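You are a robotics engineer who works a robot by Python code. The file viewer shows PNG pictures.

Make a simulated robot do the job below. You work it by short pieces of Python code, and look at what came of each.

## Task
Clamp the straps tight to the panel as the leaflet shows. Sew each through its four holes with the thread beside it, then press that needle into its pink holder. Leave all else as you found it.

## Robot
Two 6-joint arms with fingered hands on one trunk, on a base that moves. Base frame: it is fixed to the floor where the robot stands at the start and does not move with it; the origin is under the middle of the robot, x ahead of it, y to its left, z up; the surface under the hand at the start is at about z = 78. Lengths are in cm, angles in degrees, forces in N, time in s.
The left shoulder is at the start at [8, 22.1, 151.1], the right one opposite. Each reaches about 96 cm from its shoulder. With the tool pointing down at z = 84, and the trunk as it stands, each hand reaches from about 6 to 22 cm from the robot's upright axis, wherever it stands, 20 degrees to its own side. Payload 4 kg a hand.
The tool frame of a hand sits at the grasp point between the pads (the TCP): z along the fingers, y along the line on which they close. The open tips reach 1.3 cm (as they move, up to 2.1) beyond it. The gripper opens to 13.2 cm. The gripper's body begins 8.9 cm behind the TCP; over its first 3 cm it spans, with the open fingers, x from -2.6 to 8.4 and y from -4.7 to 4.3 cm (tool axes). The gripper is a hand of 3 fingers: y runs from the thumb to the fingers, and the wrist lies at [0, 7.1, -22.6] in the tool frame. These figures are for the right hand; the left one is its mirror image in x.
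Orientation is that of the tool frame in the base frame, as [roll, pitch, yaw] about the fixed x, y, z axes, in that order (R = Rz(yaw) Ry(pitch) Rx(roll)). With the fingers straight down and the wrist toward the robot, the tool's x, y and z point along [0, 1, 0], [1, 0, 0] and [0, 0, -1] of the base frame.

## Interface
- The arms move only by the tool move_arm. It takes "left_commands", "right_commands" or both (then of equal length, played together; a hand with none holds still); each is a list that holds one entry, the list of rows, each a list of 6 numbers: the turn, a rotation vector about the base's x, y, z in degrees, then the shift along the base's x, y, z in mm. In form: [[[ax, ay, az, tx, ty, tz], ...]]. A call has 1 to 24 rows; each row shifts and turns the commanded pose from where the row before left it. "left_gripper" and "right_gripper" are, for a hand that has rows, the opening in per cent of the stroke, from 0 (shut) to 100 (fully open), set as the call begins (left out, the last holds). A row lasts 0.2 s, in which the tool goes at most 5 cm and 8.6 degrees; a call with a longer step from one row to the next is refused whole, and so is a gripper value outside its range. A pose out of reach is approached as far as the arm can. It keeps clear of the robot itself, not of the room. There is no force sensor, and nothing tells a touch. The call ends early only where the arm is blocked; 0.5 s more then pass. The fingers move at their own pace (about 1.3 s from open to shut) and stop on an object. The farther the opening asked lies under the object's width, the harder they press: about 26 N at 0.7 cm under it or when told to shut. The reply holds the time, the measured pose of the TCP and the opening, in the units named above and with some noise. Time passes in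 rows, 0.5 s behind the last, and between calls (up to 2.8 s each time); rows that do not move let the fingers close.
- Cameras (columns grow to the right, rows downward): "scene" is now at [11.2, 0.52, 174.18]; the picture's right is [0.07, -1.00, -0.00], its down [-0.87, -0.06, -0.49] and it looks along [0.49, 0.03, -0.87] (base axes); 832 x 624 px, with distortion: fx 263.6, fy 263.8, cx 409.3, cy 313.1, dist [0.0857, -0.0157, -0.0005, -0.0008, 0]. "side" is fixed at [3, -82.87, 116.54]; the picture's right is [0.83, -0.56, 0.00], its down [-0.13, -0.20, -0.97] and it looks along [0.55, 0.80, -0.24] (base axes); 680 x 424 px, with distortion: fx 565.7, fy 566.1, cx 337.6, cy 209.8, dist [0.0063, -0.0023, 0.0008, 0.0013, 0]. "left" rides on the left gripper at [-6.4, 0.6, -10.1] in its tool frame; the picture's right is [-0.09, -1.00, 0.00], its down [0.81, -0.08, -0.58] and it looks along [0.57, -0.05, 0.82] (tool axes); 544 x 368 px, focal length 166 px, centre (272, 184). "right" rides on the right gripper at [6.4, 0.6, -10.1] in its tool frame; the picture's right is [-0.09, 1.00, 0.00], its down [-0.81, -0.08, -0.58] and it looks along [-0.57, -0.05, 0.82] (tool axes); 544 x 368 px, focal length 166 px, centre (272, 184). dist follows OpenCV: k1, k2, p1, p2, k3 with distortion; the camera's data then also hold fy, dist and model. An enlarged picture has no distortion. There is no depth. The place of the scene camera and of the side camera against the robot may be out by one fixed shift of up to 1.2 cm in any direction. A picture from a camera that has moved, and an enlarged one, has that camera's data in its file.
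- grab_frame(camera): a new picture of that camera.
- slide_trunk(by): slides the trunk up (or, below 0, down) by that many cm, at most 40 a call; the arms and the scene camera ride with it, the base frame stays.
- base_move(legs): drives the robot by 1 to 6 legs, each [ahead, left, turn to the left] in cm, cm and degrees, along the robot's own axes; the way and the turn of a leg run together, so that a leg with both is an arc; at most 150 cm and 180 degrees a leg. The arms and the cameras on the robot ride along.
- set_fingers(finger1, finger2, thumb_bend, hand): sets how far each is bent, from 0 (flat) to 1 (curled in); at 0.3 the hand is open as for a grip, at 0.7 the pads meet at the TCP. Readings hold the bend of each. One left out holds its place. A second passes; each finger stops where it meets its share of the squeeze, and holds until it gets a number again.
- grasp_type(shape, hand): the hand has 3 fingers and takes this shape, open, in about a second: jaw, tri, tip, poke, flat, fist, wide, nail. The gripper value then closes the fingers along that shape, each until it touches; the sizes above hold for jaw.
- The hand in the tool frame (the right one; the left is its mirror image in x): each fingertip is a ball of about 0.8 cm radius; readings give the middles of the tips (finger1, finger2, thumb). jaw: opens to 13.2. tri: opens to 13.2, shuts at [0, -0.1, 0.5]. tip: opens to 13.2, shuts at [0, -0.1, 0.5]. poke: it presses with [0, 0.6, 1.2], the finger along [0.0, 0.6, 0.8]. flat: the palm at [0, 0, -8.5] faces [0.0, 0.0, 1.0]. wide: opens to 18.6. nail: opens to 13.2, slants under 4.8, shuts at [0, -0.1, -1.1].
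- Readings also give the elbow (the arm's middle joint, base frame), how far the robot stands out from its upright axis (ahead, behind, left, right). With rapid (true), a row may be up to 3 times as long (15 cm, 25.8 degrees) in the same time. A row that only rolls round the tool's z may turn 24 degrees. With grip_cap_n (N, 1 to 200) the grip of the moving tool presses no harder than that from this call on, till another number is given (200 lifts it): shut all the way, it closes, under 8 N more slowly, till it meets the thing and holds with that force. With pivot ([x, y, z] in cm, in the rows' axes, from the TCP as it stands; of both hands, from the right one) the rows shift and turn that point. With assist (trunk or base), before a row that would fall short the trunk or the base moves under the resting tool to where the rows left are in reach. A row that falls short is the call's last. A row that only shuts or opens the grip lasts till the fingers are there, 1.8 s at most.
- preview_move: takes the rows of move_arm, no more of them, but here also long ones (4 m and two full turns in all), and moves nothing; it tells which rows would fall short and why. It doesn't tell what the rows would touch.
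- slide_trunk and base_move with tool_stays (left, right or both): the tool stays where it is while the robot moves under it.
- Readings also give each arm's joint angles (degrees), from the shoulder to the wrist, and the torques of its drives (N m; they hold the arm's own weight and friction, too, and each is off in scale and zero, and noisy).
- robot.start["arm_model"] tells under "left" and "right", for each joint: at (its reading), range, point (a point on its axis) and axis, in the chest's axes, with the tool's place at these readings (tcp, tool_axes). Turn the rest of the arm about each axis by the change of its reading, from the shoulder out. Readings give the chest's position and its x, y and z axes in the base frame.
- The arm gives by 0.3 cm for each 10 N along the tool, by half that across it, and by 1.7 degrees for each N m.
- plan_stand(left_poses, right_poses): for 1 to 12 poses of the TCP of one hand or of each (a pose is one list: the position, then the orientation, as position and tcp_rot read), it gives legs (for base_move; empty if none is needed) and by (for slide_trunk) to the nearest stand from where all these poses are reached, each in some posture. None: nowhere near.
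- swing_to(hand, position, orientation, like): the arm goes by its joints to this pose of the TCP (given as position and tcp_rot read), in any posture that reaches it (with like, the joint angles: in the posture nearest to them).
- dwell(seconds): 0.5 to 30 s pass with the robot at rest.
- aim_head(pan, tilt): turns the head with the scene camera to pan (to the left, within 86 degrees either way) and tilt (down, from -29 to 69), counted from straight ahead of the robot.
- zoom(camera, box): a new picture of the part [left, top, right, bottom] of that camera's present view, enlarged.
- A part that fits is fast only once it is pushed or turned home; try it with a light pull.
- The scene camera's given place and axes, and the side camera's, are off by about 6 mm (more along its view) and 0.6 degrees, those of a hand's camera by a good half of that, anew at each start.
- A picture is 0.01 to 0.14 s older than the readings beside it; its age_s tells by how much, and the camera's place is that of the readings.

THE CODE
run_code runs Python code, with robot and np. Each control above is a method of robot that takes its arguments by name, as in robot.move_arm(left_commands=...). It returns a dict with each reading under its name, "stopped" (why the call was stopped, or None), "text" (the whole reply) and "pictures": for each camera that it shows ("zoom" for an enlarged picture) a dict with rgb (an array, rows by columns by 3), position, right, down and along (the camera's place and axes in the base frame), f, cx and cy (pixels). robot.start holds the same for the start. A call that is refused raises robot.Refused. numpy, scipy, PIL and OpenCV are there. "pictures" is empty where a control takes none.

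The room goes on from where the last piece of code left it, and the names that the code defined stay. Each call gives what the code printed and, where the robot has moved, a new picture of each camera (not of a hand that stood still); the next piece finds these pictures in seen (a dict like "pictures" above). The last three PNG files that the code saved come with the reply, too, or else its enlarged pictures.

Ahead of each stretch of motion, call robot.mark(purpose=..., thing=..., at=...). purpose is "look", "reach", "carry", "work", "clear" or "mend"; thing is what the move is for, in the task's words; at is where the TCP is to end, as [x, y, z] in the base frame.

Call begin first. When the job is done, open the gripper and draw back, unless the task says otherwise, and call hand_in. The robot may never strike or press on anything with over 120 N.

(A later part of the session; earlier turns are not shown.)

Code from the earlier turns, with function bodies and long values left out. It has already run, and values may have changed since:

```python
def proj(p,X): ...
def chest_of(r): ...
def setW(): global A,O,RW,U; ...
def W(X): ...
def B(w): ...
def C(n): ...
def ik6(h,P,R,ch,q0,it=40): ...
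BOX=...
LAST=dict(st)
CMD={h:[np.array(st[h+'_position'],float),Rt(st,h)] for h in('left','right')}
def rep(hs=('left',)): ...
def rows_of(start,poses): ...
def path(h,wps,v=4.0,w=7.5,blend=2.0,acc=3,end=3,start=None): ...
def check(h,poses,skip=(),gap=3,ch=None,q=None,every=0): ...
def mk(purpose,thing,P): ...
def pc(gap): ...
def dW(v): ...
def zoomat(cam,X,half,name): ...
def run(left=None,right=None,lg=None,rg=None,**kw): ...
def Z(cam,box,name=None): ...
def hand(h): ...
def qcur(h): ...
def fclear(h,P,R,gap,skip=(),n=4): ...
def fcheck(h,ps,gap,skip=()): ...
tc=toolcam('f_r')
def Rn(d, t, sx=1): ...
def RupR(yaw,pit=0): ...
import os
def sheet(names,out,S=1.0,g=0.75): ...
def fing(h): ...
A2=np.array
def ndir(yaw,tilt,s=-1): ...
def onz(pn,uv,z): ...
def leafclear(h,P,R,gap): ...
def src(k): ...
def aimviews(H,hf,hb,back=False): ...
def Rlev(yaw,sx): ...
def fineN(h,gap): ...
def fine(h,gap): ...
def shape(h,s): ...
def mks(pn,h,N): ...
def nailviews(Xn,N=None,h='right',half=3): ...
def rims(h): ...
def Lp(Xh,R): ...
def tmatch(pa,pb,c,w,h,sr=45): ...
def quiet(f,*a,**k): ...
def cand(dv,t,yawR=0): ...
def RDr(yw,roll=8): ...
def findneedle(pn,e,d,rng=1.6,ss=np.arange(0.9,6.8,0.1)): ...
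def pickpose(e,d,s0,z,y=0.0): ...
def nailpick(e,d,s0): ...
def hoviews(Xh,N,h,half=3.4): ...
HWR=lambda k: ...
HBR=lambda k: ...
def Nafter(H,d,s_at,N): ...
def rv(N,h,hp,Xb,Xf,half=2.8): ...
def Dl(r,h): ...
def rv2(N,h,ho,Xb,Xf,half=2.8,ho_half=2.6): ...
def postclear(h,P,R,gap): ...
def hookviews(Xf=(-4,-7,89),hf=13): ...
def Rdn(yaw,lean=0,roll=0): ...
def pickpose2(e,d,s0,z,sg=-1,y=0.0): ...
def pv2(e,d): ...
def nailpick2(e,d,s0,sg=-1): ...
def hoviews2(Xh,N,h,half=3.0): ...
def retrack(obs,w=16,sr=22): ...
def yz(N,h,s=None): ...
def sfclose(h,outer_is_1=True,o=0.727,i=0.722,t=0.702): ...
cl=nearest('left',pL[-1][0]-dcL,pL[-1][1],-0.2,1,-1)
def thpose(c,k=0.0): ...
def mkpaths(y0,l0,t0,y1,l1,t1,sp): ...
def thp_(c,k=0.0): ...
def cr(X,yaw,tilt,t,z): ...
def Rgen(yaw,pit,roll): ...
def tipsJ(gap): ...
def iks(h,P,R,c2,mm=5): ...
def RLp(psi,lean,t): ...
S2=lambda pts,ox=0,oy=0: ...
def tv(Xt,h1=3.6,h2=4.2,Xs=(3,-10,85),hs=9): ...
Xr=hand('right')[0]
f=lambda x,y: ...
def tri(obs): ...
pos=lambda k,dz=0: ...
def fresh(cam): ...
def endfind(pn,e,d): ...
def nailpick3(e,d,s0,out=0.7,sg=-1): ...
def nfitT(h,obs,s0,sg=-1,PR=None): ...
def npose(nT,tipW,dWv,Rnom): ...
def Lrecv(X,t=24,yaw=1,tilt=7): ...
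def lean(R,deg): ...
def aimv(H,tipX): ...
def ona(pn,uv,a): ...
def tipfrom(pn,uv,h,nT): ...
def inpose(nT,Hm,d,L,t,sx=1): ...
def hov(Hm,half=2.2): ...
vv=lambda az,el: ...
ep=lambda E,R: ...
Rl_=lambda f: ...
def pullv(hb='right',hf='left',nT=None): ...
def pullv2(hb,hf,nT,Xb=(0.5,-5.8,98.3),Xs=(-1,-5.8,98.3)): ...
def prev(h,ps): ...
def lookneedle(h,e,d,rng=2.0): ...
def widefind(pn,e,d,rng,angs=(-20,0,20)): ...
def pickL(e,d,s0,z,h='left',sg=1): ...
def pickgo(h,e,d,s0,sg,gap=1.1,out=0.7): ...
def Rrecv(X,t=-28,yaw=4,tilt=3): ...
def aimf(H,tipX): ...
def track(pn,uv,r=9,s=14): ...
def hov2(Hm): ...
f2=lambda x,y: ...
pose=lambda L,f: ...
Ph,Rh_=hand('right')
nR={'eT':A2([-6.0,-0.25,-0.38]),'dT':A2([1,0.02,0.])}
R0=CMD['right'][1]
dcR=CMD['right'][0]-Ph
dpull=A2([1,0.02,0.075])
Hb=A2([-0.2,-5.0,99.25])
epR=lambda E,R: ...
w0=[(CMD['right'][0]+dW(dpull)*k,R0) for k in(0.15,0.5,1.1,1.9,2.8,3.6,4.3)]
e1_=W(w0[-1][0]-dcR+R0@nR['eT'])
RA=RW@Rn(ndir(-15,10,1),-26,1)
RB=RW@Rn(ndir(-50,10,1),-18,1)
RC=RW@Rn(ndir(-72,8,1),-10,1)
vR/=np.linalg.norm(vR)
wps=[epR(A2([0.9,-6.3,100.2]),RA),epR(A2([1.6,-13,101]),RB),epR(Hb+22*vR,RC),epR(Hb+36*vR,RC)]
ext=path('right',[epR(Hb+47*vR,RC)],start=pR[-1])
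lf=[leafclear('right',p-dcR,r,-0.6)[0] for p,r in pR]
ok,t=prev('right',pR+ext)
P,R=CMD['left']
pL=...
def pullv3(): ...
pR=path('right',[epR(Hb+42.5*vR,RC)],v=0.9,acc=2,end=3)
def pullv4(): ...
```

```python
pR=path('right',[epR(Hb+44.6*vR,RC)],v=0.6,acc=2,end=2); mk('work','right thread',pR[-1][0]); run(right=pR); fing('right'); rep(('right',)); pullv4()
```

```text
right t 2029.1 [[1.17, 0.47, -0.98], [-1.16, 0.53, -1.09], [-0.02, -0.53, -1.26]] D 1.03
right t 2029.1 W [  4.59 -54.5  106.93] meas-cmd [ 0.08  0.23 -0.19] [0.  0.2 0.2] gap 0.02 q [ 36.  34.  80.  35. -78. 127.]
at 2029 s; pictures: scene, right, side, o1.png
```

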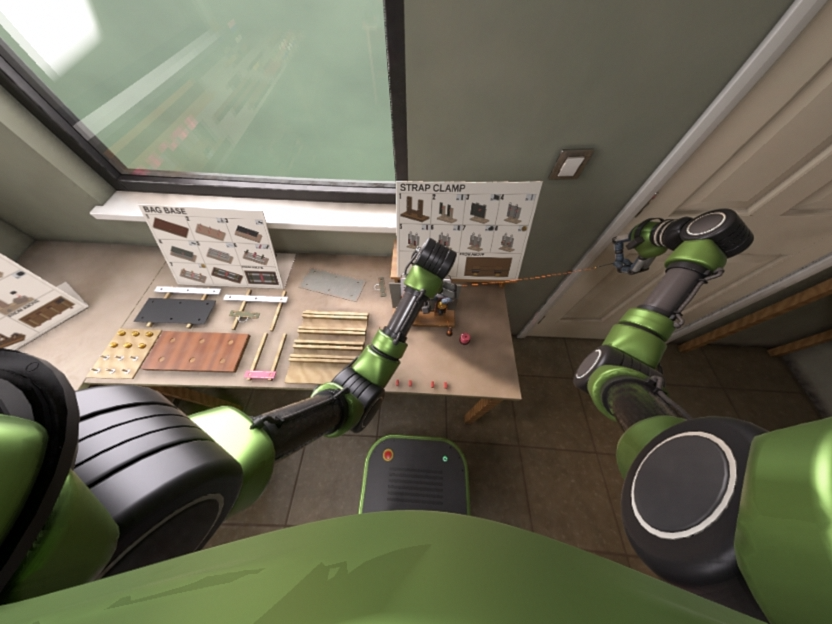

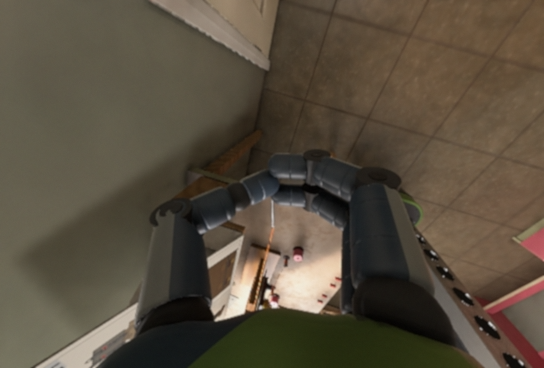

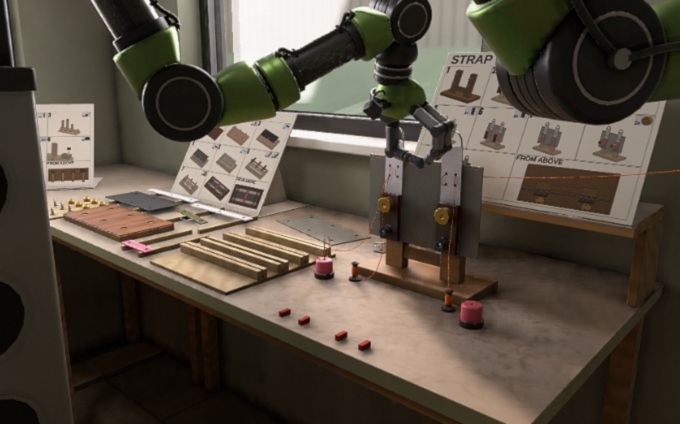

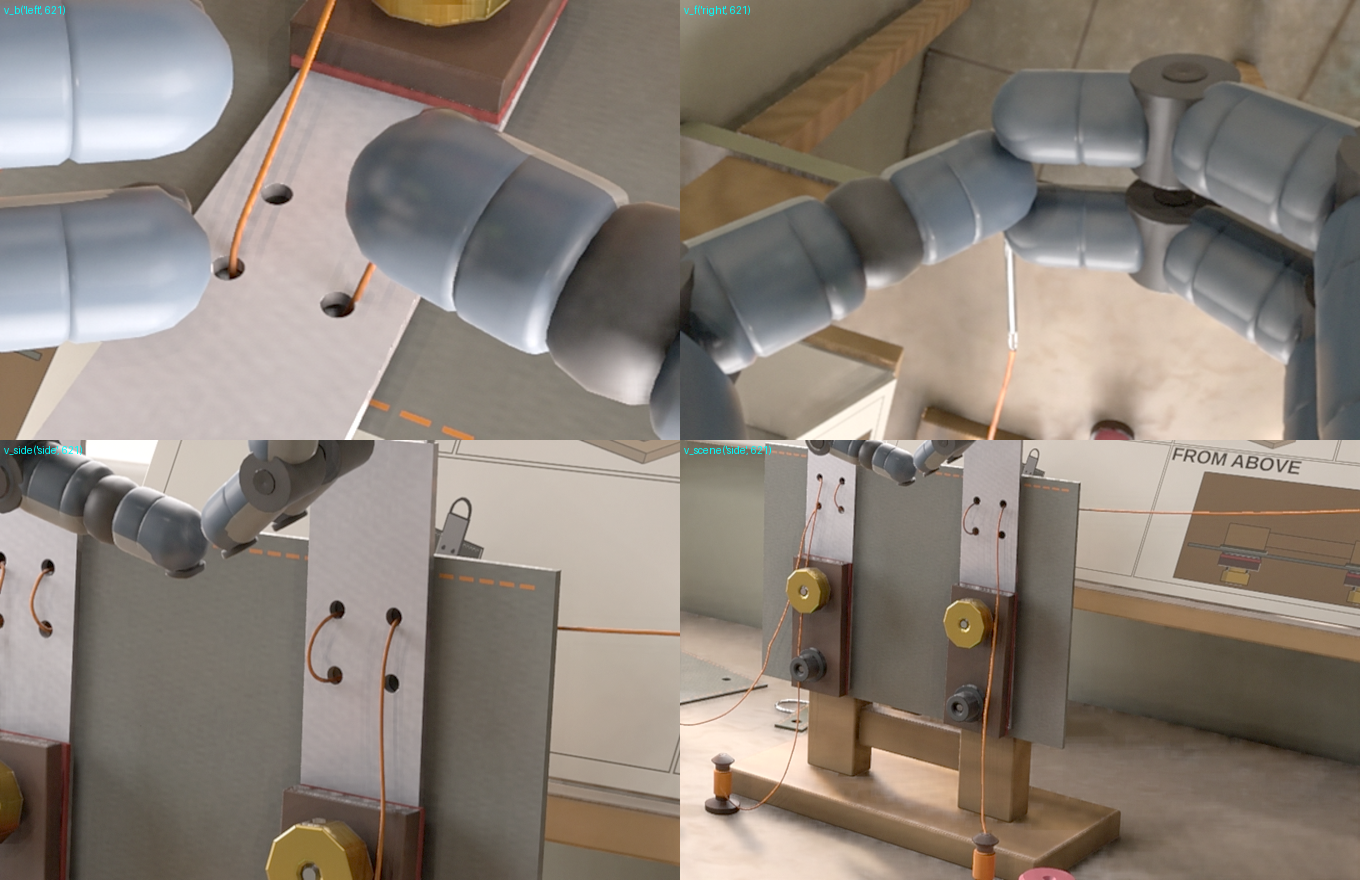

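```python
ch=chest_of(LAST); p0=path('right',[epR(Hb+45.15*vR,RC)],v=0.4,acc=1,end=2)
Rs=Rdn(-68,0,-8); dS=A2([np.cos(np.radians(-68)),np.sin(np.radians(-68)),0]); eS=A2([-6.3,-22.6,78.18]); PsW=eS+6.0*dS; PsW[2]=77.6; dcs=dW([-0.12,-0.2,0.15]); Ps=B(PsW)+dcs
wps=[(B([-1,-36,107]),Rdn(-70,-6,0)),(B([-4.6,-26.5,97]),Rdn(-68,-2,-6)),(Ps+dW(-dS*3.4)+[0,0,5],Rs)]
p1=path('right',wps,v=2.8,w=5,blend=5,acc=3,end=1,start=p0[-1]); p1+=path('right',[(Ps+dW(-dS*3.2)+[0,0,0.55],Rs),(Ps+dW(-dS*0.5)+[0,0,0.4],Rs),(Ps,Rs)],v=1.2,blend=0.8,acc=1,end=3,start=p1[-1])
check('right',p0+p1,gap=0,every=4); fcheck('right',p1[:-2],-0.5); ok,t=prev('right',p0+p1); print(ok,t)
Rpk=Rdn(112,0,-8); Ppk=B(eS+2*dS); Ppk[2]=81.3
p2=[(Ps,Rs)]*2+path('right',[(Ps+[0,0,2.2],Rs),(Ps*0.7+Ppk*0.3+[0,0,3.0],Rdn(-8,-6,-19)),(Ps*0.3+Ppk*0.7+[0,0,2.0],Rdn(52,5,-22)),(Ppk,Rpk)],v=1.2,w=8.3,blend=1,acc=2,end=2,start=(Ps,Rs))
q=check('right',p0+p1+p2,gap=1.6,every=3); fcheck('right',p2[4:],1.6); print(prev('right',p1+p2))
```

```text
0 [  4.5 -55.1 107.2] [ 36.  36.  79.  35. -77. 126.] [(15.9, 'wall', 'finger'), (22.9, 'shelf', 'tip')]
   4 [  3.1 -50.2 107.1] [ 32.  31.  87.  31. -81. 132.] [(17.1, 'wall', 'finger'), (19.5, 'shelf', 'tip')]
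   8 [  0.1 -40.  107. ] [ 22.  24. 101.  22. -88. 142.] [(11.0, 'leaflet', 'finger'), (14.8, 'shelf', 'tip')]
   12 [ -2.8 -31.4 102.1] [ 13.  17. 104.  17. -87. 149.] [(10.5, 'leaflet', 'finger'), (11.7, 'shelf', 'tip')]
   16 [ -4.8 -26.2  93.3] [  7.  11.  97.  15. -78. 151.] [(7.3, 'shelf', 'finger'), (7.4, 'leaflet', 'finger')]
   20 [ -5.4 -25.2  82.8] [  6.  10.  80.  16. -63. 148.] [(3.3, 'table', 'tip'), (5.7, 'leaflet', 'finger')]
   24 [ -5.3 -25.6  78.5] [  7.  12.  71.  18. -56. 145.] [(-0.8, 'table', 'tip'), (6.5, 'leaflet', 'palm')]
   28 [ -4.2 -28.4  77.8] [ 10.  15.  66.  20. -54. 140.] [(-0.9, 'table', 'tip'), (5.3, 'leaflet', 'flange')]
right 29 rows; ikerr 0.0 joint margin (np.float64(20.8), 15, array([  8.,  12., 100.,  15., -81., 151.])) max step 5 end q [ 10.  15.  66.  20. -54. 140.] 
   clear [(-0.9, 'table', 'tip', 28), (4.2, 'leaflet', 'palm', 23), (5.3, 'legR', 'palm', 28), (5.8, 'shelf', 'palm', 26)]
  fine right [(0.3, 'table', 'thumb', 24), (4.0, 'leaflet', 'palm', 21), (5.7, 'legR', 'palm', 24), (5.9, 'shelf', 'thumb', 15), (6.2, 'holdR', 'fing', 20)]
True every row is in reach
right fingertips at the last pose, as now bent (base frame): [[73.8, -39.2, 78.5], [72.4, -37.2, 78.7], [73.9, -37.6, 78.6]]
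   0 [  4.5 -55.1 107.2] [ 36.  36.  79.  35. -77. 126.] [(15.7, 'wall', 'finger'), (23.2, 'shelf', 'tip')]
   3 [  3.8 -52.7 107.2] [ 34.  33.  83.  33. -79. 129.] [(16.3, 'wall', 'finger'), (21.4, 'shelf', 'tip')]
   6 [  1.6 -45.1 107.1] [ 27.  27.  95.  27. -85. 137.] [(16.4, 'shelf', 'tip'), (18.1, 'wall', 'finger')]
   9 [ -0.6 -37.5 106.5] [ 19.  22. 103.  21. -89. 145.] [(10.9, 'leaflet', 'tip'), (13.8, 'shelf', 'tip')]
   12 [ -2.8 -31.4 102.1] [ 13.  17. 104.  17. -87. 149.] [(10.3, 'leaflet', 'finger'), (11.2, 'shelf', 'tip')]
   15 [ -4.5 -26.9  95.8] [  8.  12. 100.  15. -81. 151.] [(8.3, 'leaflet', 'finger'), (8.3, 'shelf', 'finger')]
   18 [ -5.1 -25.7  88. ] [  7.  10.  89.  15. -70. 150.] [(4.8, 'leaflet', 'finger'), (6.1, 'shelf', 'finger')]
   21 [ -5.4 -25.3  81.7] [  6.  10.  78.  17. -61. 147.] [(2.1, 'table', 'tip'), (5.2, 'leaflet', 'finger')]
   24 [ -5.3 -25.6  78.5] [  7.  12.  71.  18. -56. 145.] [(-0.8, 'table', 'tip'), (6.5, 'leaflet', 'palm')]
   27 [ -4.3 -28.1  78. ] [ 10.  14.  67.  20. -55. 141.] [(-0.8, 'table', 'tip'), (5.4, 'legR', 'palm')]
   30 [ -4.2 -28.4  77.8] [ 10.  15.  66.  20. -54. 140.] [(-0.9, 'table', 'tip'), (5.3, 'leaflet', 'flange')]
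   33 [ -4.2 -28.2  80.2] [  9.  14.  71.  21. -61. 134.] [(0.6, 'table', 'tip'), (3.2, 'leaflet', 'cam')]
   36 [ -4.4 -27.8  80.9] [  8.  14.  72.  23. -70. 113.] [(1.2, 'table', 'tip'), (2.4, 'leaflet', 'cam')]
   39 [ -4.5 -27.3  81.6] [  6.  14.  74.  22. -80.  93.] [(1.8, 'table', 'tip'), (2.6, 'leaflet', 'cam')]
   42 [ -4.8 -26.7  81.9] [  4.  15.  73.  19. -91.  73.] [(2.1, 'table', 'tip'), (3.3, 'leaflet', 'cam')]
   45 [ -5.  -26.   82.1] [   2.   16.   72.   13. -100.   53.] [(2.2, 'table', 'tip'), (3.5, 'holdR', 'finger')]
   48 [ -5.2 -25.4  82.1] [   2.   17.   71.    6. -108.   30.] [(2.2, 'table', 'tip'), (4.7, 'holdR', 'finger')]
   51 [ -5.4 -25.   81.7] [   2.   19.   66.   -2. -112.    5.] [(2.0, 'table', 'tip'), (6.3, 'holdR', 'tip')]
   54 [ -5.5 -24.5  81.4] [   1.   22.   61.  -12. -113.  -21.] [(1.8, 'table', 'tip'), (5.4, 'holdR', 'tip')]
right 56 rows; ikerr 0.0 joint margin (np.float64(2.1), 53, array([   2.,   21.,   63.,   -8., -113.,  -13.])) max step 9 end q [   1.   23.   60.  -13. -112.  -25.] 
   clear [(-0.9, 'table', 'tip', 28), (2.3, 'leaflet', 'cam', 37), (3.1, 'legR', 'cam', 37), (3.1, 'shelf', 'cam', 38)]
  fine right [(2.1, 'table', 'thumb', 0), (2.5, 'holdR', 'thumb', 10), (3.4, 'leaflet', 'palm', 0), (3.6, 'shelf', 'cam', 4), (3.8, 'legR', 'cam', 4)]
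(True, 'every row is in reach\nright fingertips at the last pose, as now bent (base frame): [[70.6, -33.3, 82.1], [72.0, -35.3, 82.2], [70.5, -34.9, 82.2]]')
at 2029 s; pictures: scene, side
```

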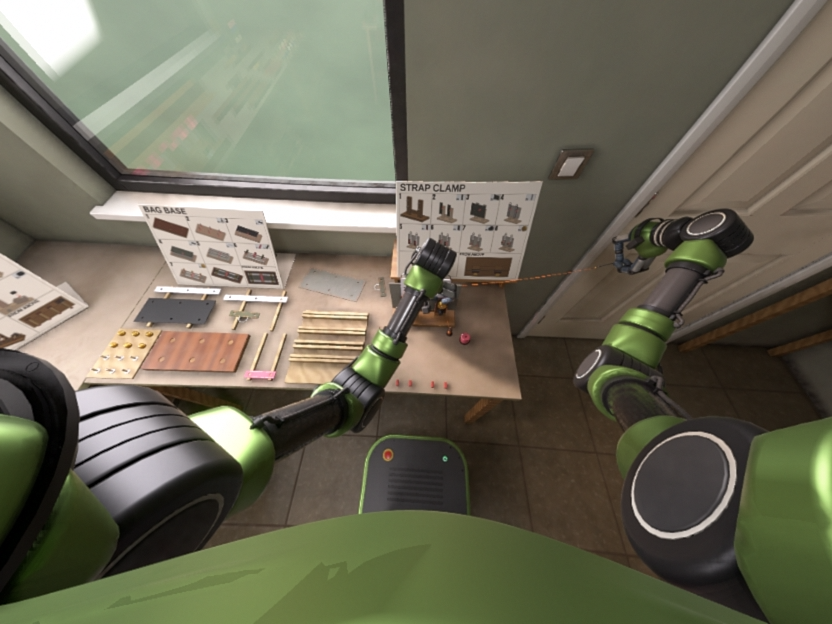

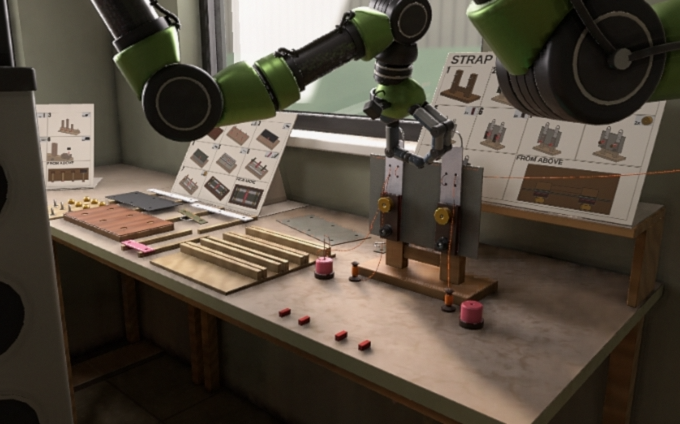

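```python
for a_,u_ in((-6.3,-22.6),(-8.5,-23),(-11,-23)):
    for yw in(-75,-68,-55):
        d_=A2([np.cos(np.radians(yw)),np.sin(np.radians(yw)),0]); o=[]
        for z in(77.6,79,81):
            P_=B(A2([a_,u_,z])+2*d_); q,e=ik6('right',P_,Rdn(yw+180,0,-8),ch,A2([1,23,60,-13,-112,-25.])); o.append(round(q[4]))
        P_=B(A2([a_,u_,97])+3*d_); q,e=ik6('right',P_,Rdn(yw,0,-6),ch,A2([8,12,100,15,-81,151.]))
        print(a_,u_,yw,o,'q6 set-down',round(q[5]))
```

```text
-6.3 -22.6 -75 [-106, -109, -113] q6 set-down 160
-6.3 -22.6 -68 [-104, -108, -112] q6 set-down 154
-6.3 -22.6 -55 [-101, -104, -108] q6 set-down 142
-8.5 -23 -75 [-108, -111, -115] q6 set-down 160
-8.5 -23 -68 [-107, -110, -114] q6 set-down 153
-8.5 -23 -55 [-104, -107, -110] q6 set-down 141
-11 -23 -75 [-110, -113, -117] q6 set-down 159
-11 -23 -68 [-109, -112, -115] q6 set-down 153
-11 -23 -55 [-106, -108, -112] q6 set-down 141
at 2029 s; pictures: none, as the robot has not moved
```

```python
yS=-60; Rs=Rdn(yS,0,-8); dS=A2([np.cos(np.radians(yS)),np.sin(np.radians(yS)),0]); eS=A2([-7.0,-22.8,78.18]); PsW=eS+6.0*dS; PsW[2]=77.6; dcs=dW([-0.12,-0.2,0.15]); Ps=B(PsW)+dcs
wps=[(B([-1,-36,107]),Rdn(-68,-6,0)),(B([-4.2,-26.8,97]),Rdn(-62,-2,-6)),(Ps+dW(-dS*2.8)+[0,0,5],Rs)]
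p1=path('right',wps,v=2.6,w=5,blend=5,acc=3,end=1,start=p0[-1]); p1+=path('right',[(Ps+dW(-dS*2.6)+[0,0,0.6],Rs),(Ps+dW(-dS*0.5)+[0,0,0.42],Rs),(Ps,Rs)],v=1.1,blend=0.8,acc=1,end=3,start=p1[-1])
check('right',p0+p1,gap=0); ok,t=prev('right',p0+p1); assert ok
mk('work','right thread',p0[-1][0]); run(right=p0); zoomat('side',B([-1.5,-5.5,98]),2.5,'v_b')
mk('carry','right needle',Ps); run(right=p1); fing('right'); rep(('right',))
Ph,Rh_=hand('right'); Xn=Ph+Rh_@[-2.4,0,-0.4]; zoomat('right',Xn,5,'v_f'); zoomat('side',Xn,3.5,'v_side'); zoomat('side',B([-3,-17,87]),13,'v_scene')
nm=['v_b','v_f','v_side','v_scene']; [os.remove(n+'.png') for n in nm]; sheet(nm,'o1.png',g=0.6)
```

```text
right 30 rows; ikerr 0.0 joint margin (np.float64(25.5), 10, array([ 18.,  21., 103.,  21., -89., 144.])) max step 4 end q [ 10.  15.  65.  24. -57. 131.] 
   clear [(-0.9, 'table', 'tip', 29), (4.0, 'leaflet', 'cam', 24), (4.9, 'legR', 'cam', 29), (5.4, 'shelf', 'cam', 28)]
right t 2036.8 [[1.22, 0.3, -1.11], [-1.2, 0.42, -1.07], [-0.07, -0.44, -1.35]] D 0.80
right t 2036.8 W [ -4.03 -27.68  77.62] meas-cmd [ 0.09  0.51 -0.13] [0.3 0.4 0. ] gap 0.02 q [ 10.  15.  65.  24. -57. 131.]
at 2038 s; pictures: scene, right, side, o1.png
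```

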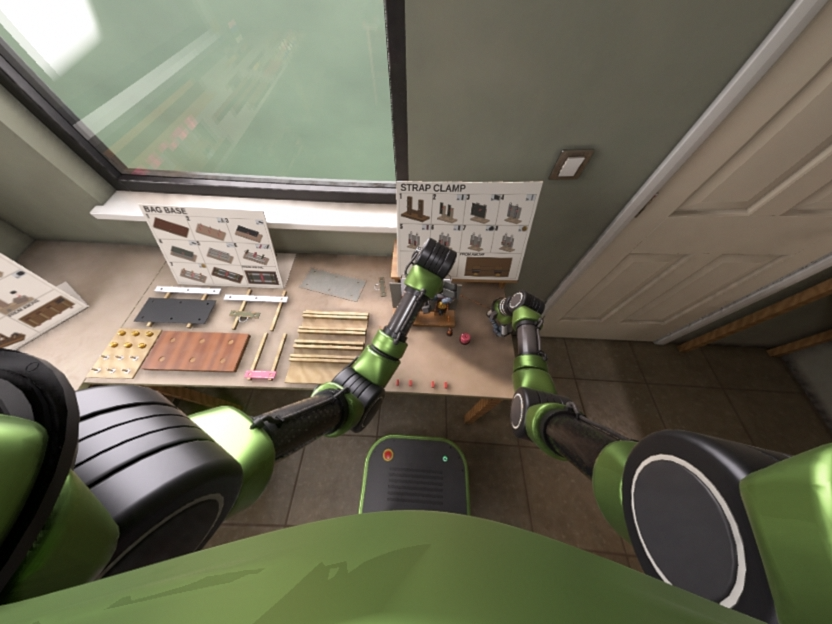

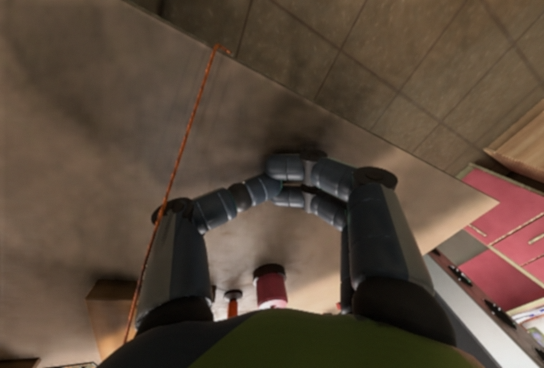

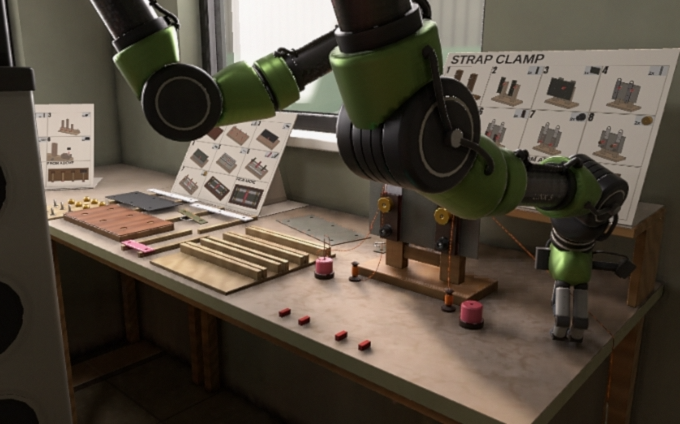

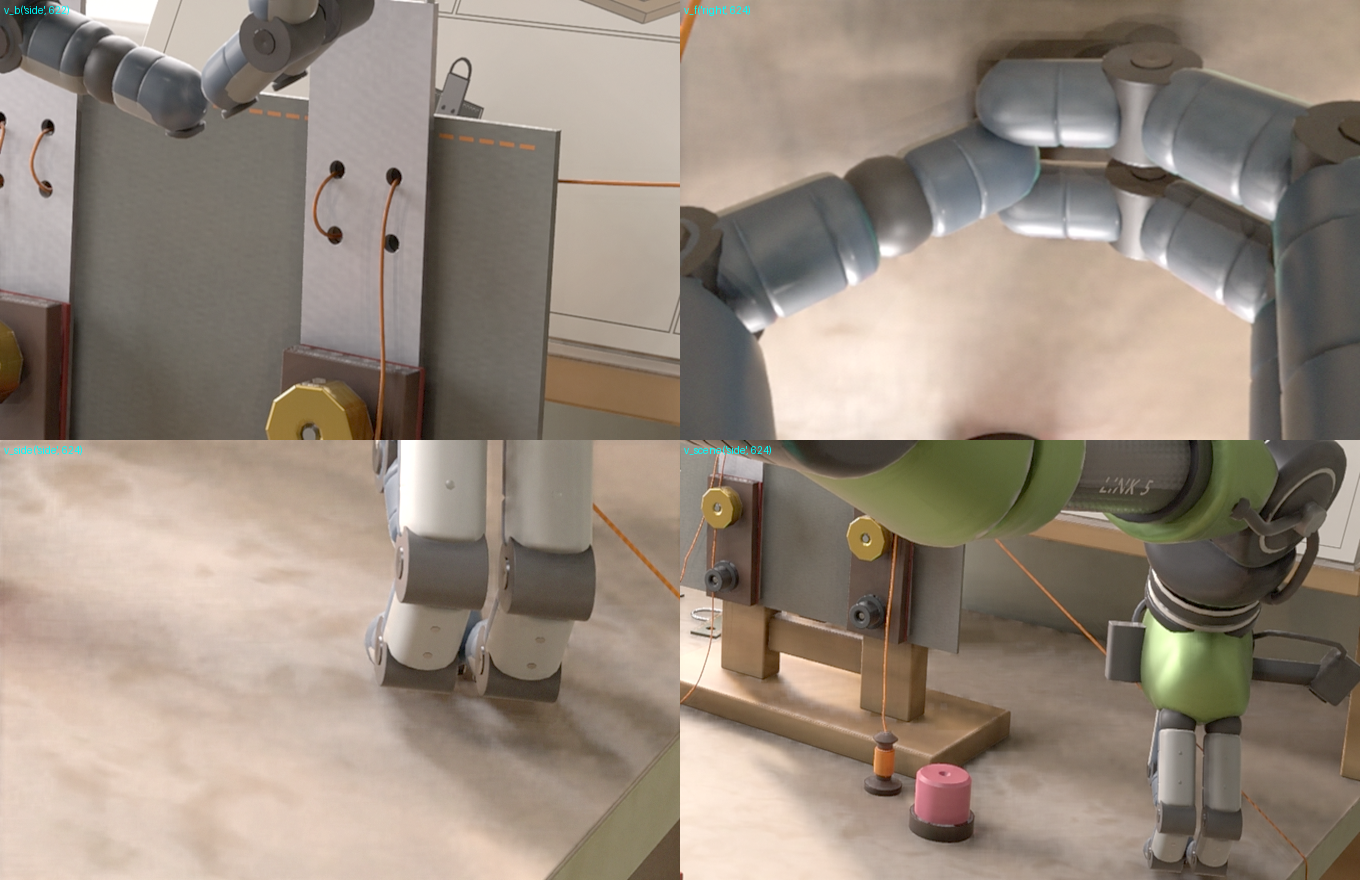

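```python
for c in('side','scene','right'): fresh(c)
zoomat('side',B([0,-33,73]),9,'v_side'); zoomat('scene',B([0,-33,74]),14,'v_scene'); Z('right',[150,0,320,115],'v_right'); zoomat('side',B([0,-20,88]),14,'v_b')
nm=['v_side','v_scene','v_right','v_b']; [os.remove(n+'.png') for n in nm]; sheet(nm,'o1.png',g=0.6)
print(onz('v_right',(215,147),78.1))
for z in(78.05,75,70,65): print(z,proj(C('v_side'),B([0,-33,z])).round())
```

```text
[  1.36 -33.1   78.1 ]
78.05 [406. 108.]
75 [397. 179.]
70 [382. 292.]
65 [368. 403.]
at 2038 s; pictures: o1.png
```

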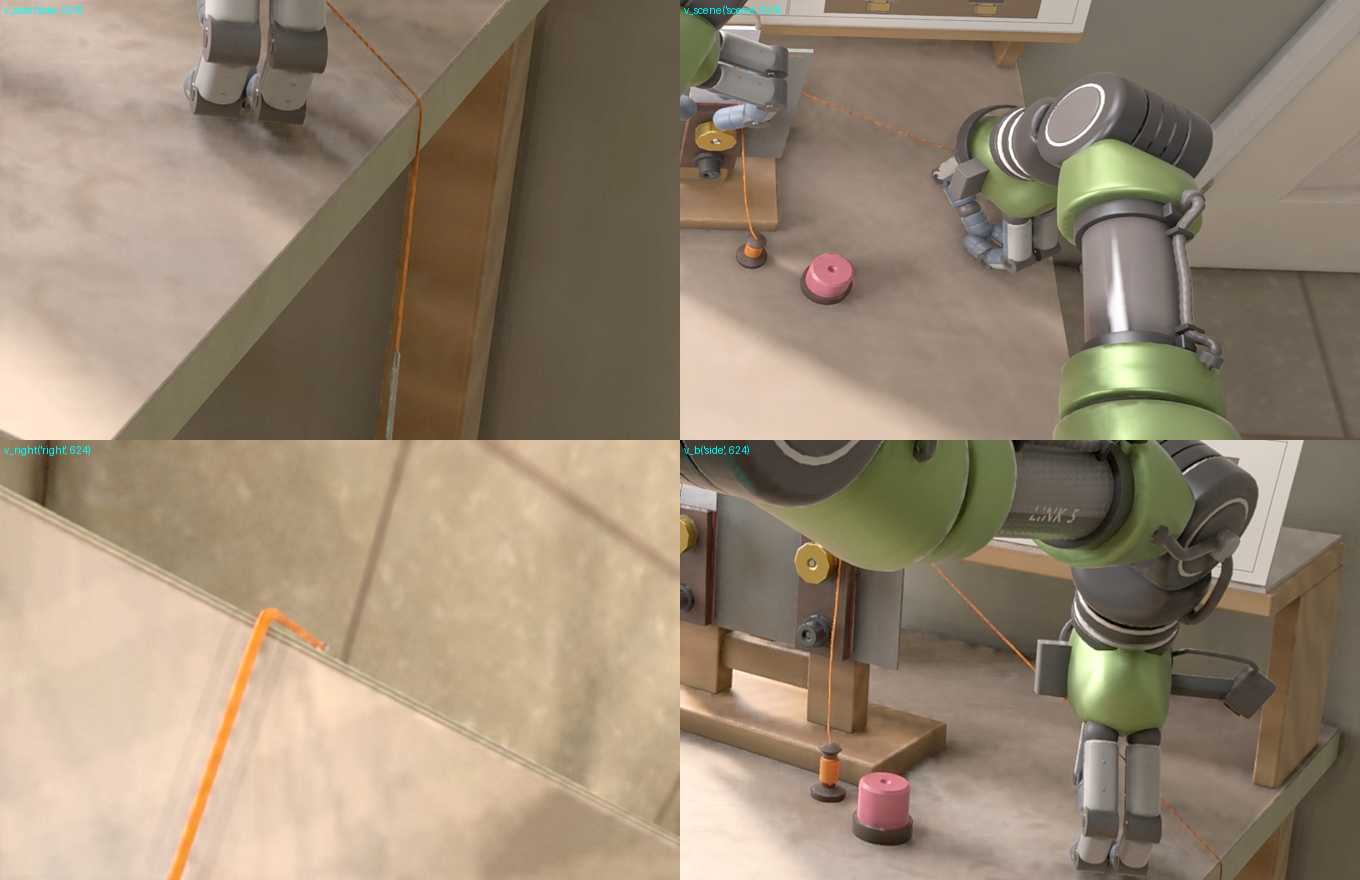

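```python
print({k:v for k,v in BOX.items() if k in('table','legR','wall','shelf')})
for k in range(4):
    fresh('side'); zoomat('side',B([1.2,-33.1,65]),5.5,'n%d'%k); os.remove('n%d.png'%k)
sheet(['n0','n1','n2','n3'],'o1.png',g=0.6); print(LAST['t'],ch,[ (k,LAST[k]) for k in LAST if 'elbow' in k])
for z in(70,67.5,65,60): print(z,(proj(C('n3'),B([1.3,-33.1,z]))*[1,440/424]).round())
```

```text
{'table': ((-29.5, 25), (-36, 150), (74, 78)), 'shelf': ((7.2, 25), (-35, 12.6), (91.5, 93)), 'wall': ((25, 40), (-100, 100), (0, 250)), 'legR': ((7.2, 25), (-33, -28), (78, 92))}
2036.8 (array([ 11.46, -24.  , 145.77]), array([[ 0.97, -0.24,  0.  ],
       [ 0.24,  0.97, -0.  ],
       [-0.  ,  0.  ,  1.  ]])) [('left_elbow', [29.38, -5.06, 111.91]), ('right_elbow', [37.45, -42.68, 110.67])]
70 [364. 197.]
67.5 [353. 289.]
65 [341. 379.]
60 [319. 555.]
at 2038 s; pictures: o1.png
```

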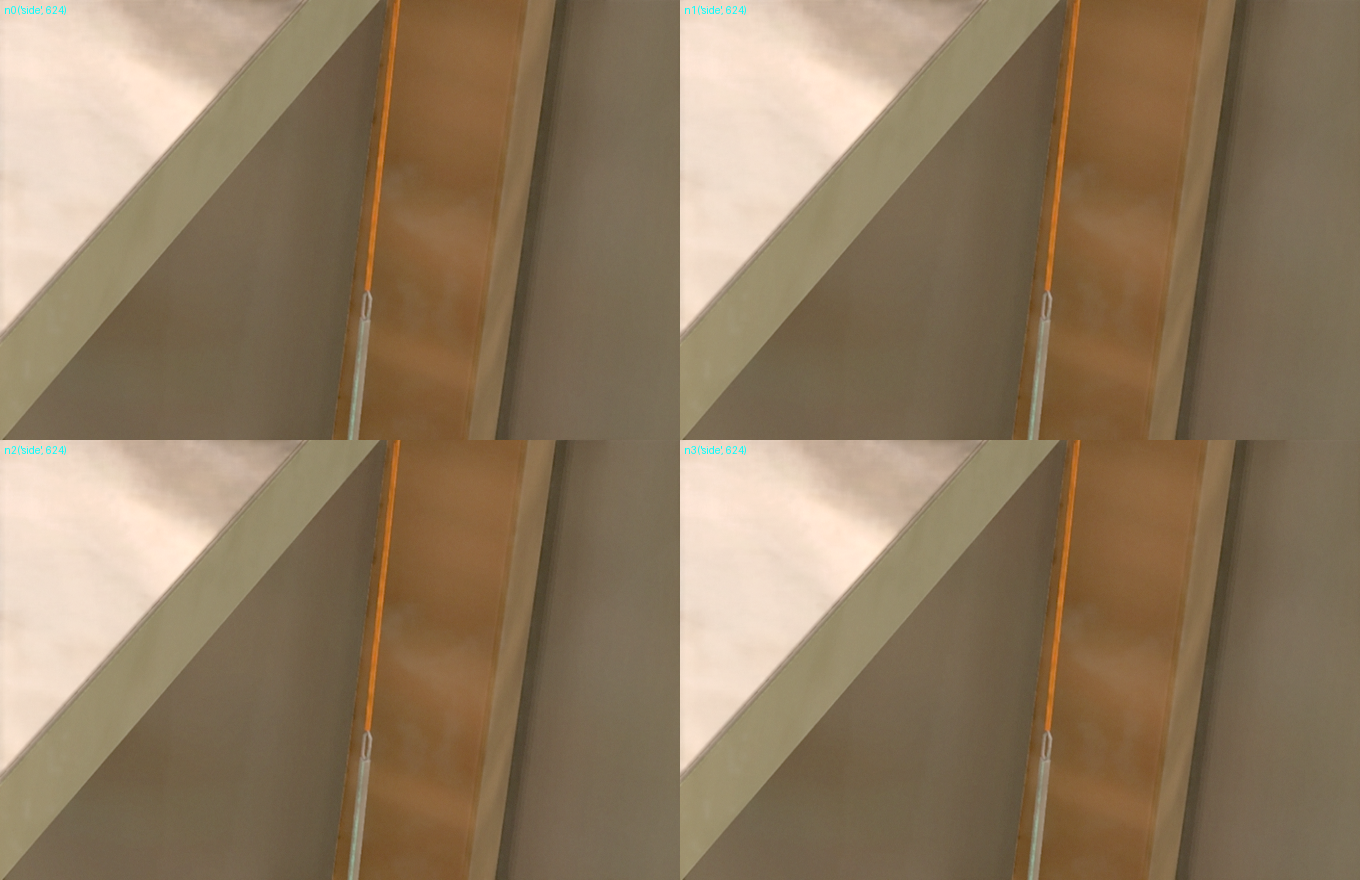

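```python
ch=chest_of(LAST); BOX['table']=((-29.5,25),(-33,150),(75.6,78))
for dz in(0,-10,-15,-20,-25,-30):
    c2=(ch[0]+[0,0,dz],ch[1]); o=[]
    for yw in(25,40,55,70):
        qs=iks('right',B([1.3,-33.2,65.4]),RupR(yw),c2)
        o.append((yw,[q.round().astype(int).tolist() for q in qs]))
    qL,e=ik6('left',CMD['left'][0],CMD['left'][1],c2,qcur('left'))
    print(dz,o,'\n    L stays',qL.round(),round(e,2))
print(robot.preview_move(right_commands=[rows_of(CMD['right'],[(B([1.3,-33.2,65.4]),RupR(45))])])['text'])
print({k:v for k,v in BOX.items()})
```

```text
0 [(25, []), (40, []), (55, []), (70, [])] 
    L stays [ -29.   20.   97.  -19. -113.  -69.] 0.0
-10 [(25, []), (40, []), (55, []), (70, [])] 
    L stays [ -29.   27.  104.  -22. -126.  -75.] 0.0
-15 [(25, []), (40, []), (55, []), (70, [])] 
    L stays [ -29.   32.  106.  -24. -132.  -78.] 0.0
-20 [(25, []), (40, []), (55, []), (70, [])] 
    L stays [ -29.   37.  107.  -27. -138.  -82.] 0.0
-25 [(25, [[36, 34, 12, -98, 98, 136]]), (40, []), (55, []), (70, [])] 
    L stays [ -29.   43.  107.  -30. -143.  -87.] 0.0
-30 [(25, [[36, 19, 49, 86, -100, -22], [36, 19, 49, -94, 101, 158]]), (40, []), (55, []), (70, [])] 
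    L stays [ -29.   50.  106.  -34. -148.  -92.] 0.0
right hand would fall short: row 1 (row 1: the arm is stretched; short by 7.4 cm and 68.0 degrees; the last pose is in reach with the trunk moved by -70.0 cm; with assist the robot looks for a place from which the rows are in reach)
right fingertips at the last pose, as now bent (base frame): [[79.5, -42.4, 66.3], [79.6, -42.5, 63.9], [78.7, -42.3, 65.1]]
{'table': ((-29.5, 25), (-33, 150), (75.6, 78)), 'standbase': ((-4.5, 6.8), (-12.3, 12.3), (78, 79.6)), 'postL': ((-0.2, 2), (4, 8), (78, 94.4)), 'postR': ((-0.2, 2), (-8, -4), (78, 94.4)), 'shelf': ((7.2, 25), (-35, 12.6), (91.5, 93)), 'holdL': ((-11, -7.3), (13.7, 17.4), (78, 81.4)), 'holdR': ((-11, -7.3), (-17.4, -13.7), (78, 81.4)), 'spoolL': ((-7.7, -5.5), (9, 11), (78, 81.6)), 'spoolR': ((-7.7, -5.5), (-11, -9), (78, 81.6)), 'rack': ((-20.9, 0), (21, 47), (78, 80.7)), 'wall': ((25, 40), (-100, 100), (0, 250)), 'gL': ((-0.5, -0.2), (4.05, 7.95), (85.8, 100.5)), 'gR': ((-0.5, -0.2), (-7.95, -4.05), (85.8, 100.5)), 'pan': ((-0.8, -0.4), (-10.1, 10.1), (85.8, 100.95)), 'sR': ((-1.1, -0.6), (-7.9, -3.7), (85.8, 106.9)), 'sL': ((-1.1, -0.6), (3.7, 7.9), (85.8, 106.9)), 'redR': ((-2.05, -0.8), (-8.05, -4.05), (85.8, 94.3)), 'redL': ((-2.05, -0.8), (4, 8), (85.7, 94.3)), 'shelfleg': ((14.8, 25), (11.0, 12.7), (78, 92)), 'strapS': ((9, 17), (15.6, 21), (78, 78.6)), 'sill': ((21.5, 30), (10, 200), (98, 102.5)), 'legR': ((7.2, 25), (-33, -28), (78, 92)), 'blk0': ((-27.2, -25.2), (np.float64(7.300352247105836), np.float64(8.200352247105837)), (78, 79.1)), 'blk1': ((-27.2, -25.2), (np.float64(3.13083821589094), np.float64(4.03083821589094)), (78, 79.1)), 'blk2': ((-27.2, -25.2), (np.float64(-4.376054489979194), np.float64(-3.476054489979194)), (78, 79.1)), 'blk3': ((-27.2,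 -25.2), (np.float64(-8.803124822489293), np.float64(-7.903124822489294)), (78, 79.1))}
at 2038 s; pictures: scene, side
```

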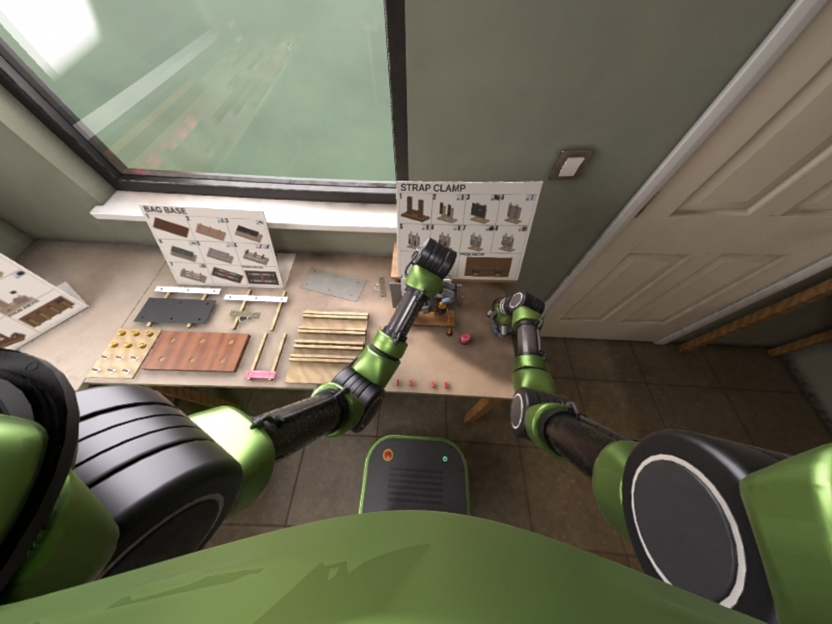

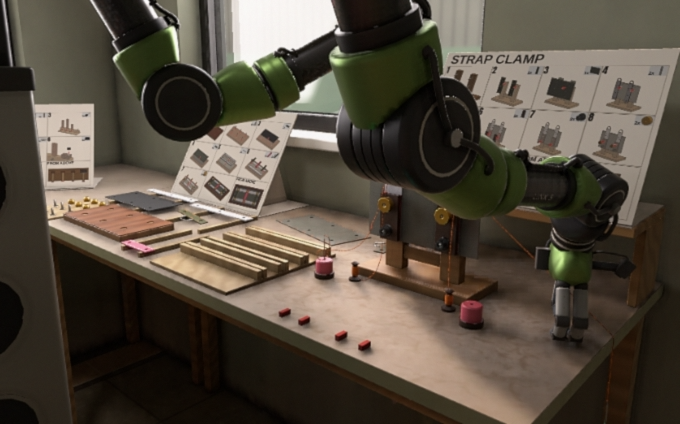

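```python
ch=chest_of(LAST); P,R=CMD['right']; Rt_=Rdn(-66,0,0); dcs=dW([-0.1,-0.2,0.15]); gT=3.0
Pt=B([0.75,-28.1,78.75])
wps=[(P+dW([-0.6,-0.3,2.2]),R),(B([-3.6,-29.6,84.0]),Rdn(-63,0,-3)),(B([0.75,-29.4,84.0])+dcs,Rt_),(Pt+dcs,Rt_)]
pR=path('right',wps,v=1.3,w=4,blend=1.5,acc=2,end=4); check('right',pR,gap=gT); fcheck('right',pR[2:],gT); fcheck('right',[(Pt,Rt_)],gT); fcheck('right',[(Pt,Rt_)],-0.5)
T0,T1=A2([-0.2,-5,99.25]),A2([1.36,-33.1,78.1])
def thrclear(P,R,gap):
    X,r,t=fine('right',gap); Xw=W(P+X@R.T); d=(T1-T0); s=np.clip((Xw-T0)@d/(d@d),0,1); dd=np.linalg.norm(Xw-(T0+s[:,None]*d),axis=1)-r; i=dd.argmin(); return round(float(dd[i]),1),t[i]
print([thrclear(p-dcs,r,gT) for p,r in pR]); print(prev('right',pR))
```

```text
right 14 rows; ikerr 0.0 joint margin (np.float64(37.0), 7, array([ 13.,  16.,  73.,  27., -59., 135.])) max step 4 end q [ 11.  19.  61.  29. -49. 131.] 
   clear [(-0.8, 'table', 'tip', 0), (0.0, 'leaflet', 'finger', 8), (0.9, 'legR', 'finger', 8), (2.0, 'shelf', 'palm', 9)]
  fine right [(-0.4, 'leaflet', 'thumb', 5), (0.3, 'legR', 'thumb', 6), (1.0, 'table', 'fing', 11), (1.6, 'shelf', 'thumb', 6), (10.4, 'holdR', 'thumb', 0)]
  fine right [(-0.2, 'leaflet', 'palm', 0), (0.9, 'table', 'fing', 0), (1.4, 'legR', 'thumb', 0), (1.9, 'shelf', 'palm', 0), (10.7, 'holdR', 'hub', 0)]
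  fine right [(-0.2, 'leaflet', 'palm', 0), (0.9, 'table', 'thumb', 0), (1.5, 'legR', 'thumb', 0), (1.9, 'shelf', 'palm', 0), (10.7, 'holdR', 'hub', 0)]
[(-1.0, 'thumb'), (-0.9, 'thumb'), (-0.4, 'thumb'), (0.7, 'thumb'), (1.7, 'thumb'), (2.1, 'thumb'), (1.9, 'thumb'), (1.8, 'thumb'), (1.6, 'thumb'), (1.1, 'thumb'), (1.0, 'thumb'), (1.3, 'fing'), (1.2, 'fing'), (1.3, 'fing')]
(True, 'every row is in reach\nright fingertips at the last pose, as now bent (base frame): [[78.5, -37.9, 79.7], [77.0, -36.0, 79.7], [78.3, -36.5, 80.0]]')
at 2038 s; pictures: scene, side
```

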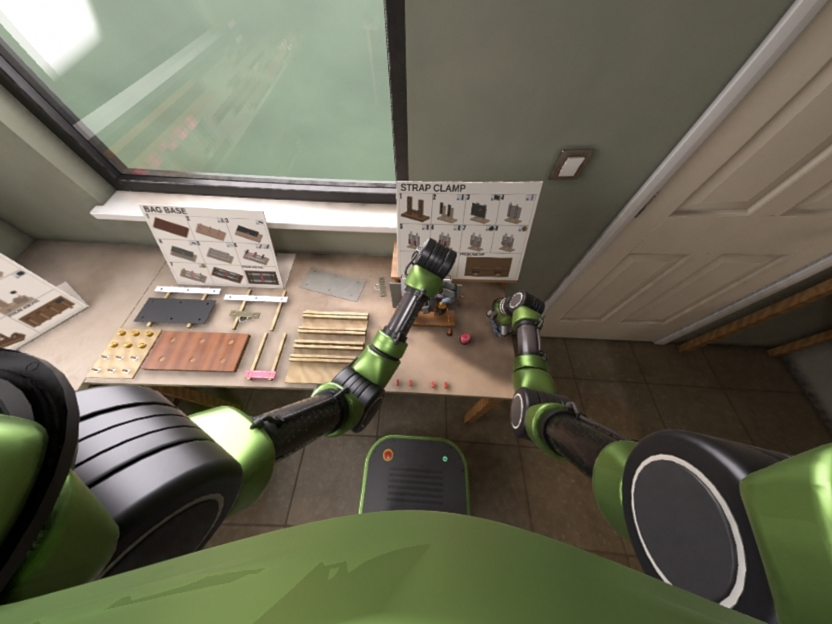

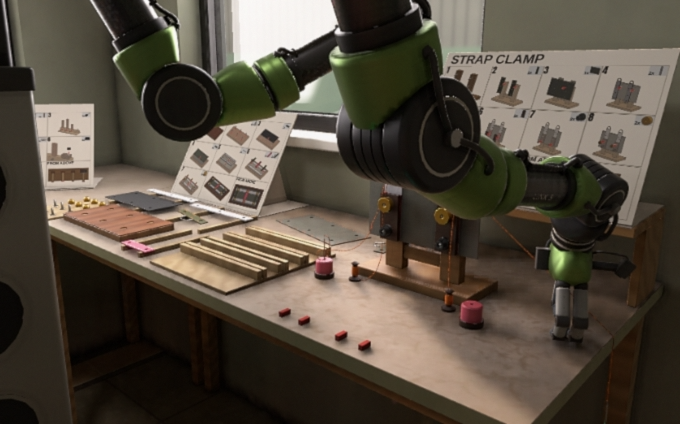

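```python
P,R=CMD['right']; Rt_=Rdn(-70,0,22); gT=2.8
Pt=B([0.85,-27.3,79.5])
wps=[(P+dW([-0.9,-0.3,2.2]),Rdn(-61,0,0)),(B([-3.2,-29.0,84.2]),Rdn(-66,0,14)),(B([0.6,-28.8,84.2])+dcs,Rt_),(Pt+dcs,Rt_)]
pR=path('right',wps,v=1.3,w=5,blend=1.5,acc=2,end=4); check('right',pR,gap=gT); fcheck('right',pR[2:],gT); fcheck('right',[(Pt,Rt_)],gT); fcheck('right',[(Pt,Rt_)],-0.5)
print([thrclear(p-dcs,r,min(gT,0.1+i*1.0)) for i,(p,r) in enumerate(pR)],thrclear(Pt,Rt_,-0.5),thrclear(Pt,Rt_,1))
for s in np.arange(0.68,0.95,0.05): print((Rt_.T@(B(T0+s*(T1-T0))-Pt)).round(1),end=' ')
# the lift along an arc about the hole
arc=[(B([0.5,-28.6,82]),Rt_),(B([-0.3,-31.3,87]),Rdn(-70,0,20)),(B([-1.2,-33.0,92]),Rdn(-70,0,18)),(B([-2,-33.4,96]),Rdn(-70,0,16))]
pA=path('right',arc,v=0.9,w=3,blend=2,acc=4,end=5,start=(Pt,Rt_)); check('right',pR+pA,gap=0); fcheck('right',pA,-0.5); print([round(float(np.linalg.norm(W(p+r@[0,0,-1.9])-T0)),1) for p,r in pA])
```

```text
right 14 rows; ikerr 0.0 joint margin (np.float64(42.3), 0, array([ 11.,  14.,  68.,  26., -57., 130.])) max step 6 end q [ 15.   8.  69.  60. -36. 108.] 
   clear [(-0.8, 'table', 'tip', 0), (1.8, 'leaflet', 'finger', 7), (2.6, 'legR', 'finger', 9), (3.1, 'shelf', 'finger', 8)]
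  fine right [(0.5, 'leaflet', 'thumb', 6), (1.0, 'table', 'hub', 11), (1.9, 'legR', 'thumb', 7), (2.1, 'shelf', 'thumb', 6), (9.9, 'holdR', 'hub', 11)]
  fine right [(0.8, 'table', 'hub', 0), (2.2, 'legR', 'thumb', 0), (3.5, 'leaflet', 'palm', 0), (4.5, 'shelf', 'thumb', 0), (9.7, 'holdR', 'hub', 0)]
  fine right [(1.0, 'table', 'hub', 0), (2.6, 'legR', 'thumb', 0), (3.5, 'leaflet', 'palm', 0), (5.5, 'shelf', 'thumb', 0), (9.8, 'holdR', 'hub', 0)]
[(-0.4, 'thumb'), (-0.7, 'thumb'), (0.4, 'thumb'), (1.6, 'thumb'), (2.3, 'thumb'), (2.6, 'thumb'), (2.4, 'thumb'), (2.2, 'thumb'), (2.0, 'thumb'), (1.3, 'thumb'), (0.5, 'thumb'), (0.4, 'thumb'), (0.6, 'thumb'), (0.8, 'thumb')] (-0.1, 'thumb') (0.3, 'thumb')
[-3.  -3.  -4.6] [-1.6 -2.3 -3.7] [-0.3 -1.5 -2.9] [ 1.  -0.7 -2.1] [ 2.4  0.1 -1.3] [ 3.7  0.8 -0.4] right 38 rows; ikerr 0.0 joint margin (np.float64(37.0), 37, array([ 22.,   7., 100.,  38., -65., 135.])) max step 6 end q [ 22.   7. 100.  38. -65. 135.] 
   clear [(-0.8, 'table', 'tip', 0), (1.7, 'leaflet', 'finger', 21), (3.0, 'legR', 'finger', 9), (3.5, 'shelf', 'finger', 21)]
  fine right [(1.1, 'leaflet', 'thumb', 7), (1.2, 'table', 'hub', 0), (2.5, 'legR', 'thumb', 2), (3.0, 'shelf', 'thumb', 7), (9.8, 'holdR', 'hub', 0)]
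[28.8, 28.7, 28.6, 28.5, 28.4, 28.4, 28.3, 28.3, 28.4, 28.4, 28.4, 28.5, 28.5, 28.5, 28.6, 28.6, 28.6, 28.7, 28.7, 28.7, 28.7, 28.7, 28.7, 28.7]
at 2038 s; pictures: none, as the robot has not moved
```

```python
P,R=CMD['right']; Rt_=Rdn(-70,0,22); gT=3.2
Pt=B([1.1,-27.4,79.45])
wps=[(P+dW([-0.9,-1.0,2.2]),Rdn(-62,0,2)),(B([-2.8,-30.6,82.5]),Rdn(-67,0,16)),(B([1.15,-30.6,82.5])+dcs,Rt_),(B([1.15,-29.0,80.2])+dcs,Rt_),(Pt+dcs,Rt_)]
pR=path('right',wps,v=1.3,w=5,blend=1.0,acc=2,end=4); check('right',pR,gap=gT); fcheck('right',pR[2:],gT)
tc=[thrclear(p-dcs,r,min(gT,0.1+i*1.0))[0] for i,(p,r) in enumerate(pR)]; print(tc); cl=min(c[0] for p,r in pR[2:] for c in fclear('right',p,r,gT,n=3)); print(cl); assert cl>0.6 and min(tc[3:])>0.4
mk('mend','right thread',Pt); run(right=pR,rg=pc(gT)); rep(('right',)); fing('right')
Xr=hand('right')[0]; zoomat('right',Xr+[0,0,1.5],5,'v_f'); zoomat('side',Xr,6,'v_side'); zoomat('scene',Xr,10,'v_scene'); zoomat('side',B([1.2,-33.1,70]),7,'v_b')
nm=['v_f','v_side','v_scene','v_b']; [os.remove(n+'.png') for n in nm]; sheet(nm,'o1.png',g=0.6)
```

```text
right 14 rows; ikerr 0.0 joint margin (np.float64(42.5), 0, array([ 11.,  14.,  68.,  26., -57., 129.])) max step 5 end q [ 15.   8.  68.  60. -36. 107.] 
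   clear [(-0.8, 'table', 'tip', 0), (2.0, 'leaflet', 'finger', 8), (2.1, 'legR', 'finger', 9), (5.8, 'shelf', 'cam', 0)]
  fine right [(0.6, 'leaflet', 'thumb', 6), (0.9, 'table', 'fing', 11), (1.3, 'legR', 'thumb', 7), (2.1, 'shelf', 'thumb', 6), (10.1, 'holdR', 'hub', 11)]
[-0.4, -0.7, 0.6, 1.6, 2.1, 2.3, 1.9, 2.0, 2.3, 1.6, 1.0, 0.9, 1.0, 1.1]
0.6
Traceback (most recent call last):
  File "code863", line 5, in <module>
    tc=[thrclear(p-dcs,r,min(gT,0.1+i*1.0))[0] for i,(p,r) in enumerate(pR)]; print(tc); cl=min(c[0] for p,r in pR[2:] for c in fclear('right',p,r,gT,n=3)); print(cl); assert cl>0.6 and min(tc[3:])>0.4
                                                                                                                                                                               ^^^^^^^^^^^^^^^^^^^^^^^^^^
AssertionError
at 2038 s; pictures: none, as the robot has not moved
```

```python
mk('mend','right thread',Pt); run(right=pR,rg=pc(gT)); rep(('right',)); fing('right')
Xr=hand('right')[0]; zoomat('right',Xr+[0,0,1.5],5,'v_f'); zoomat('side',Xr,6,'v_side'); zoomat('scene',Xr,10,'v_scene'); zoomat('side',B([1.2,-33.1,70]),7,'v_b')
nm=['v_f','v_side','v_scene','v_b']; [os.remove(n+'.png') for n in nm]; sheet(nm,'o1.png',g=0.6)
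```

```text
right t 2041.9 W [  1.07 -27.21  79.47] meas-cmd [ 0.07  0.39 -0.13] [0.4 0.5 0.1] gap 3.18 q [ 15.   8.  69.  60. -36. 108.]
right t 2041.9 [[1.12, 2.39, -1.06], [-1.28, 2.4, -1.11], [0.02, -2.56, -1.17]] D 4.96
at 2042 s; pictures: scene, right, side, o1.png
```

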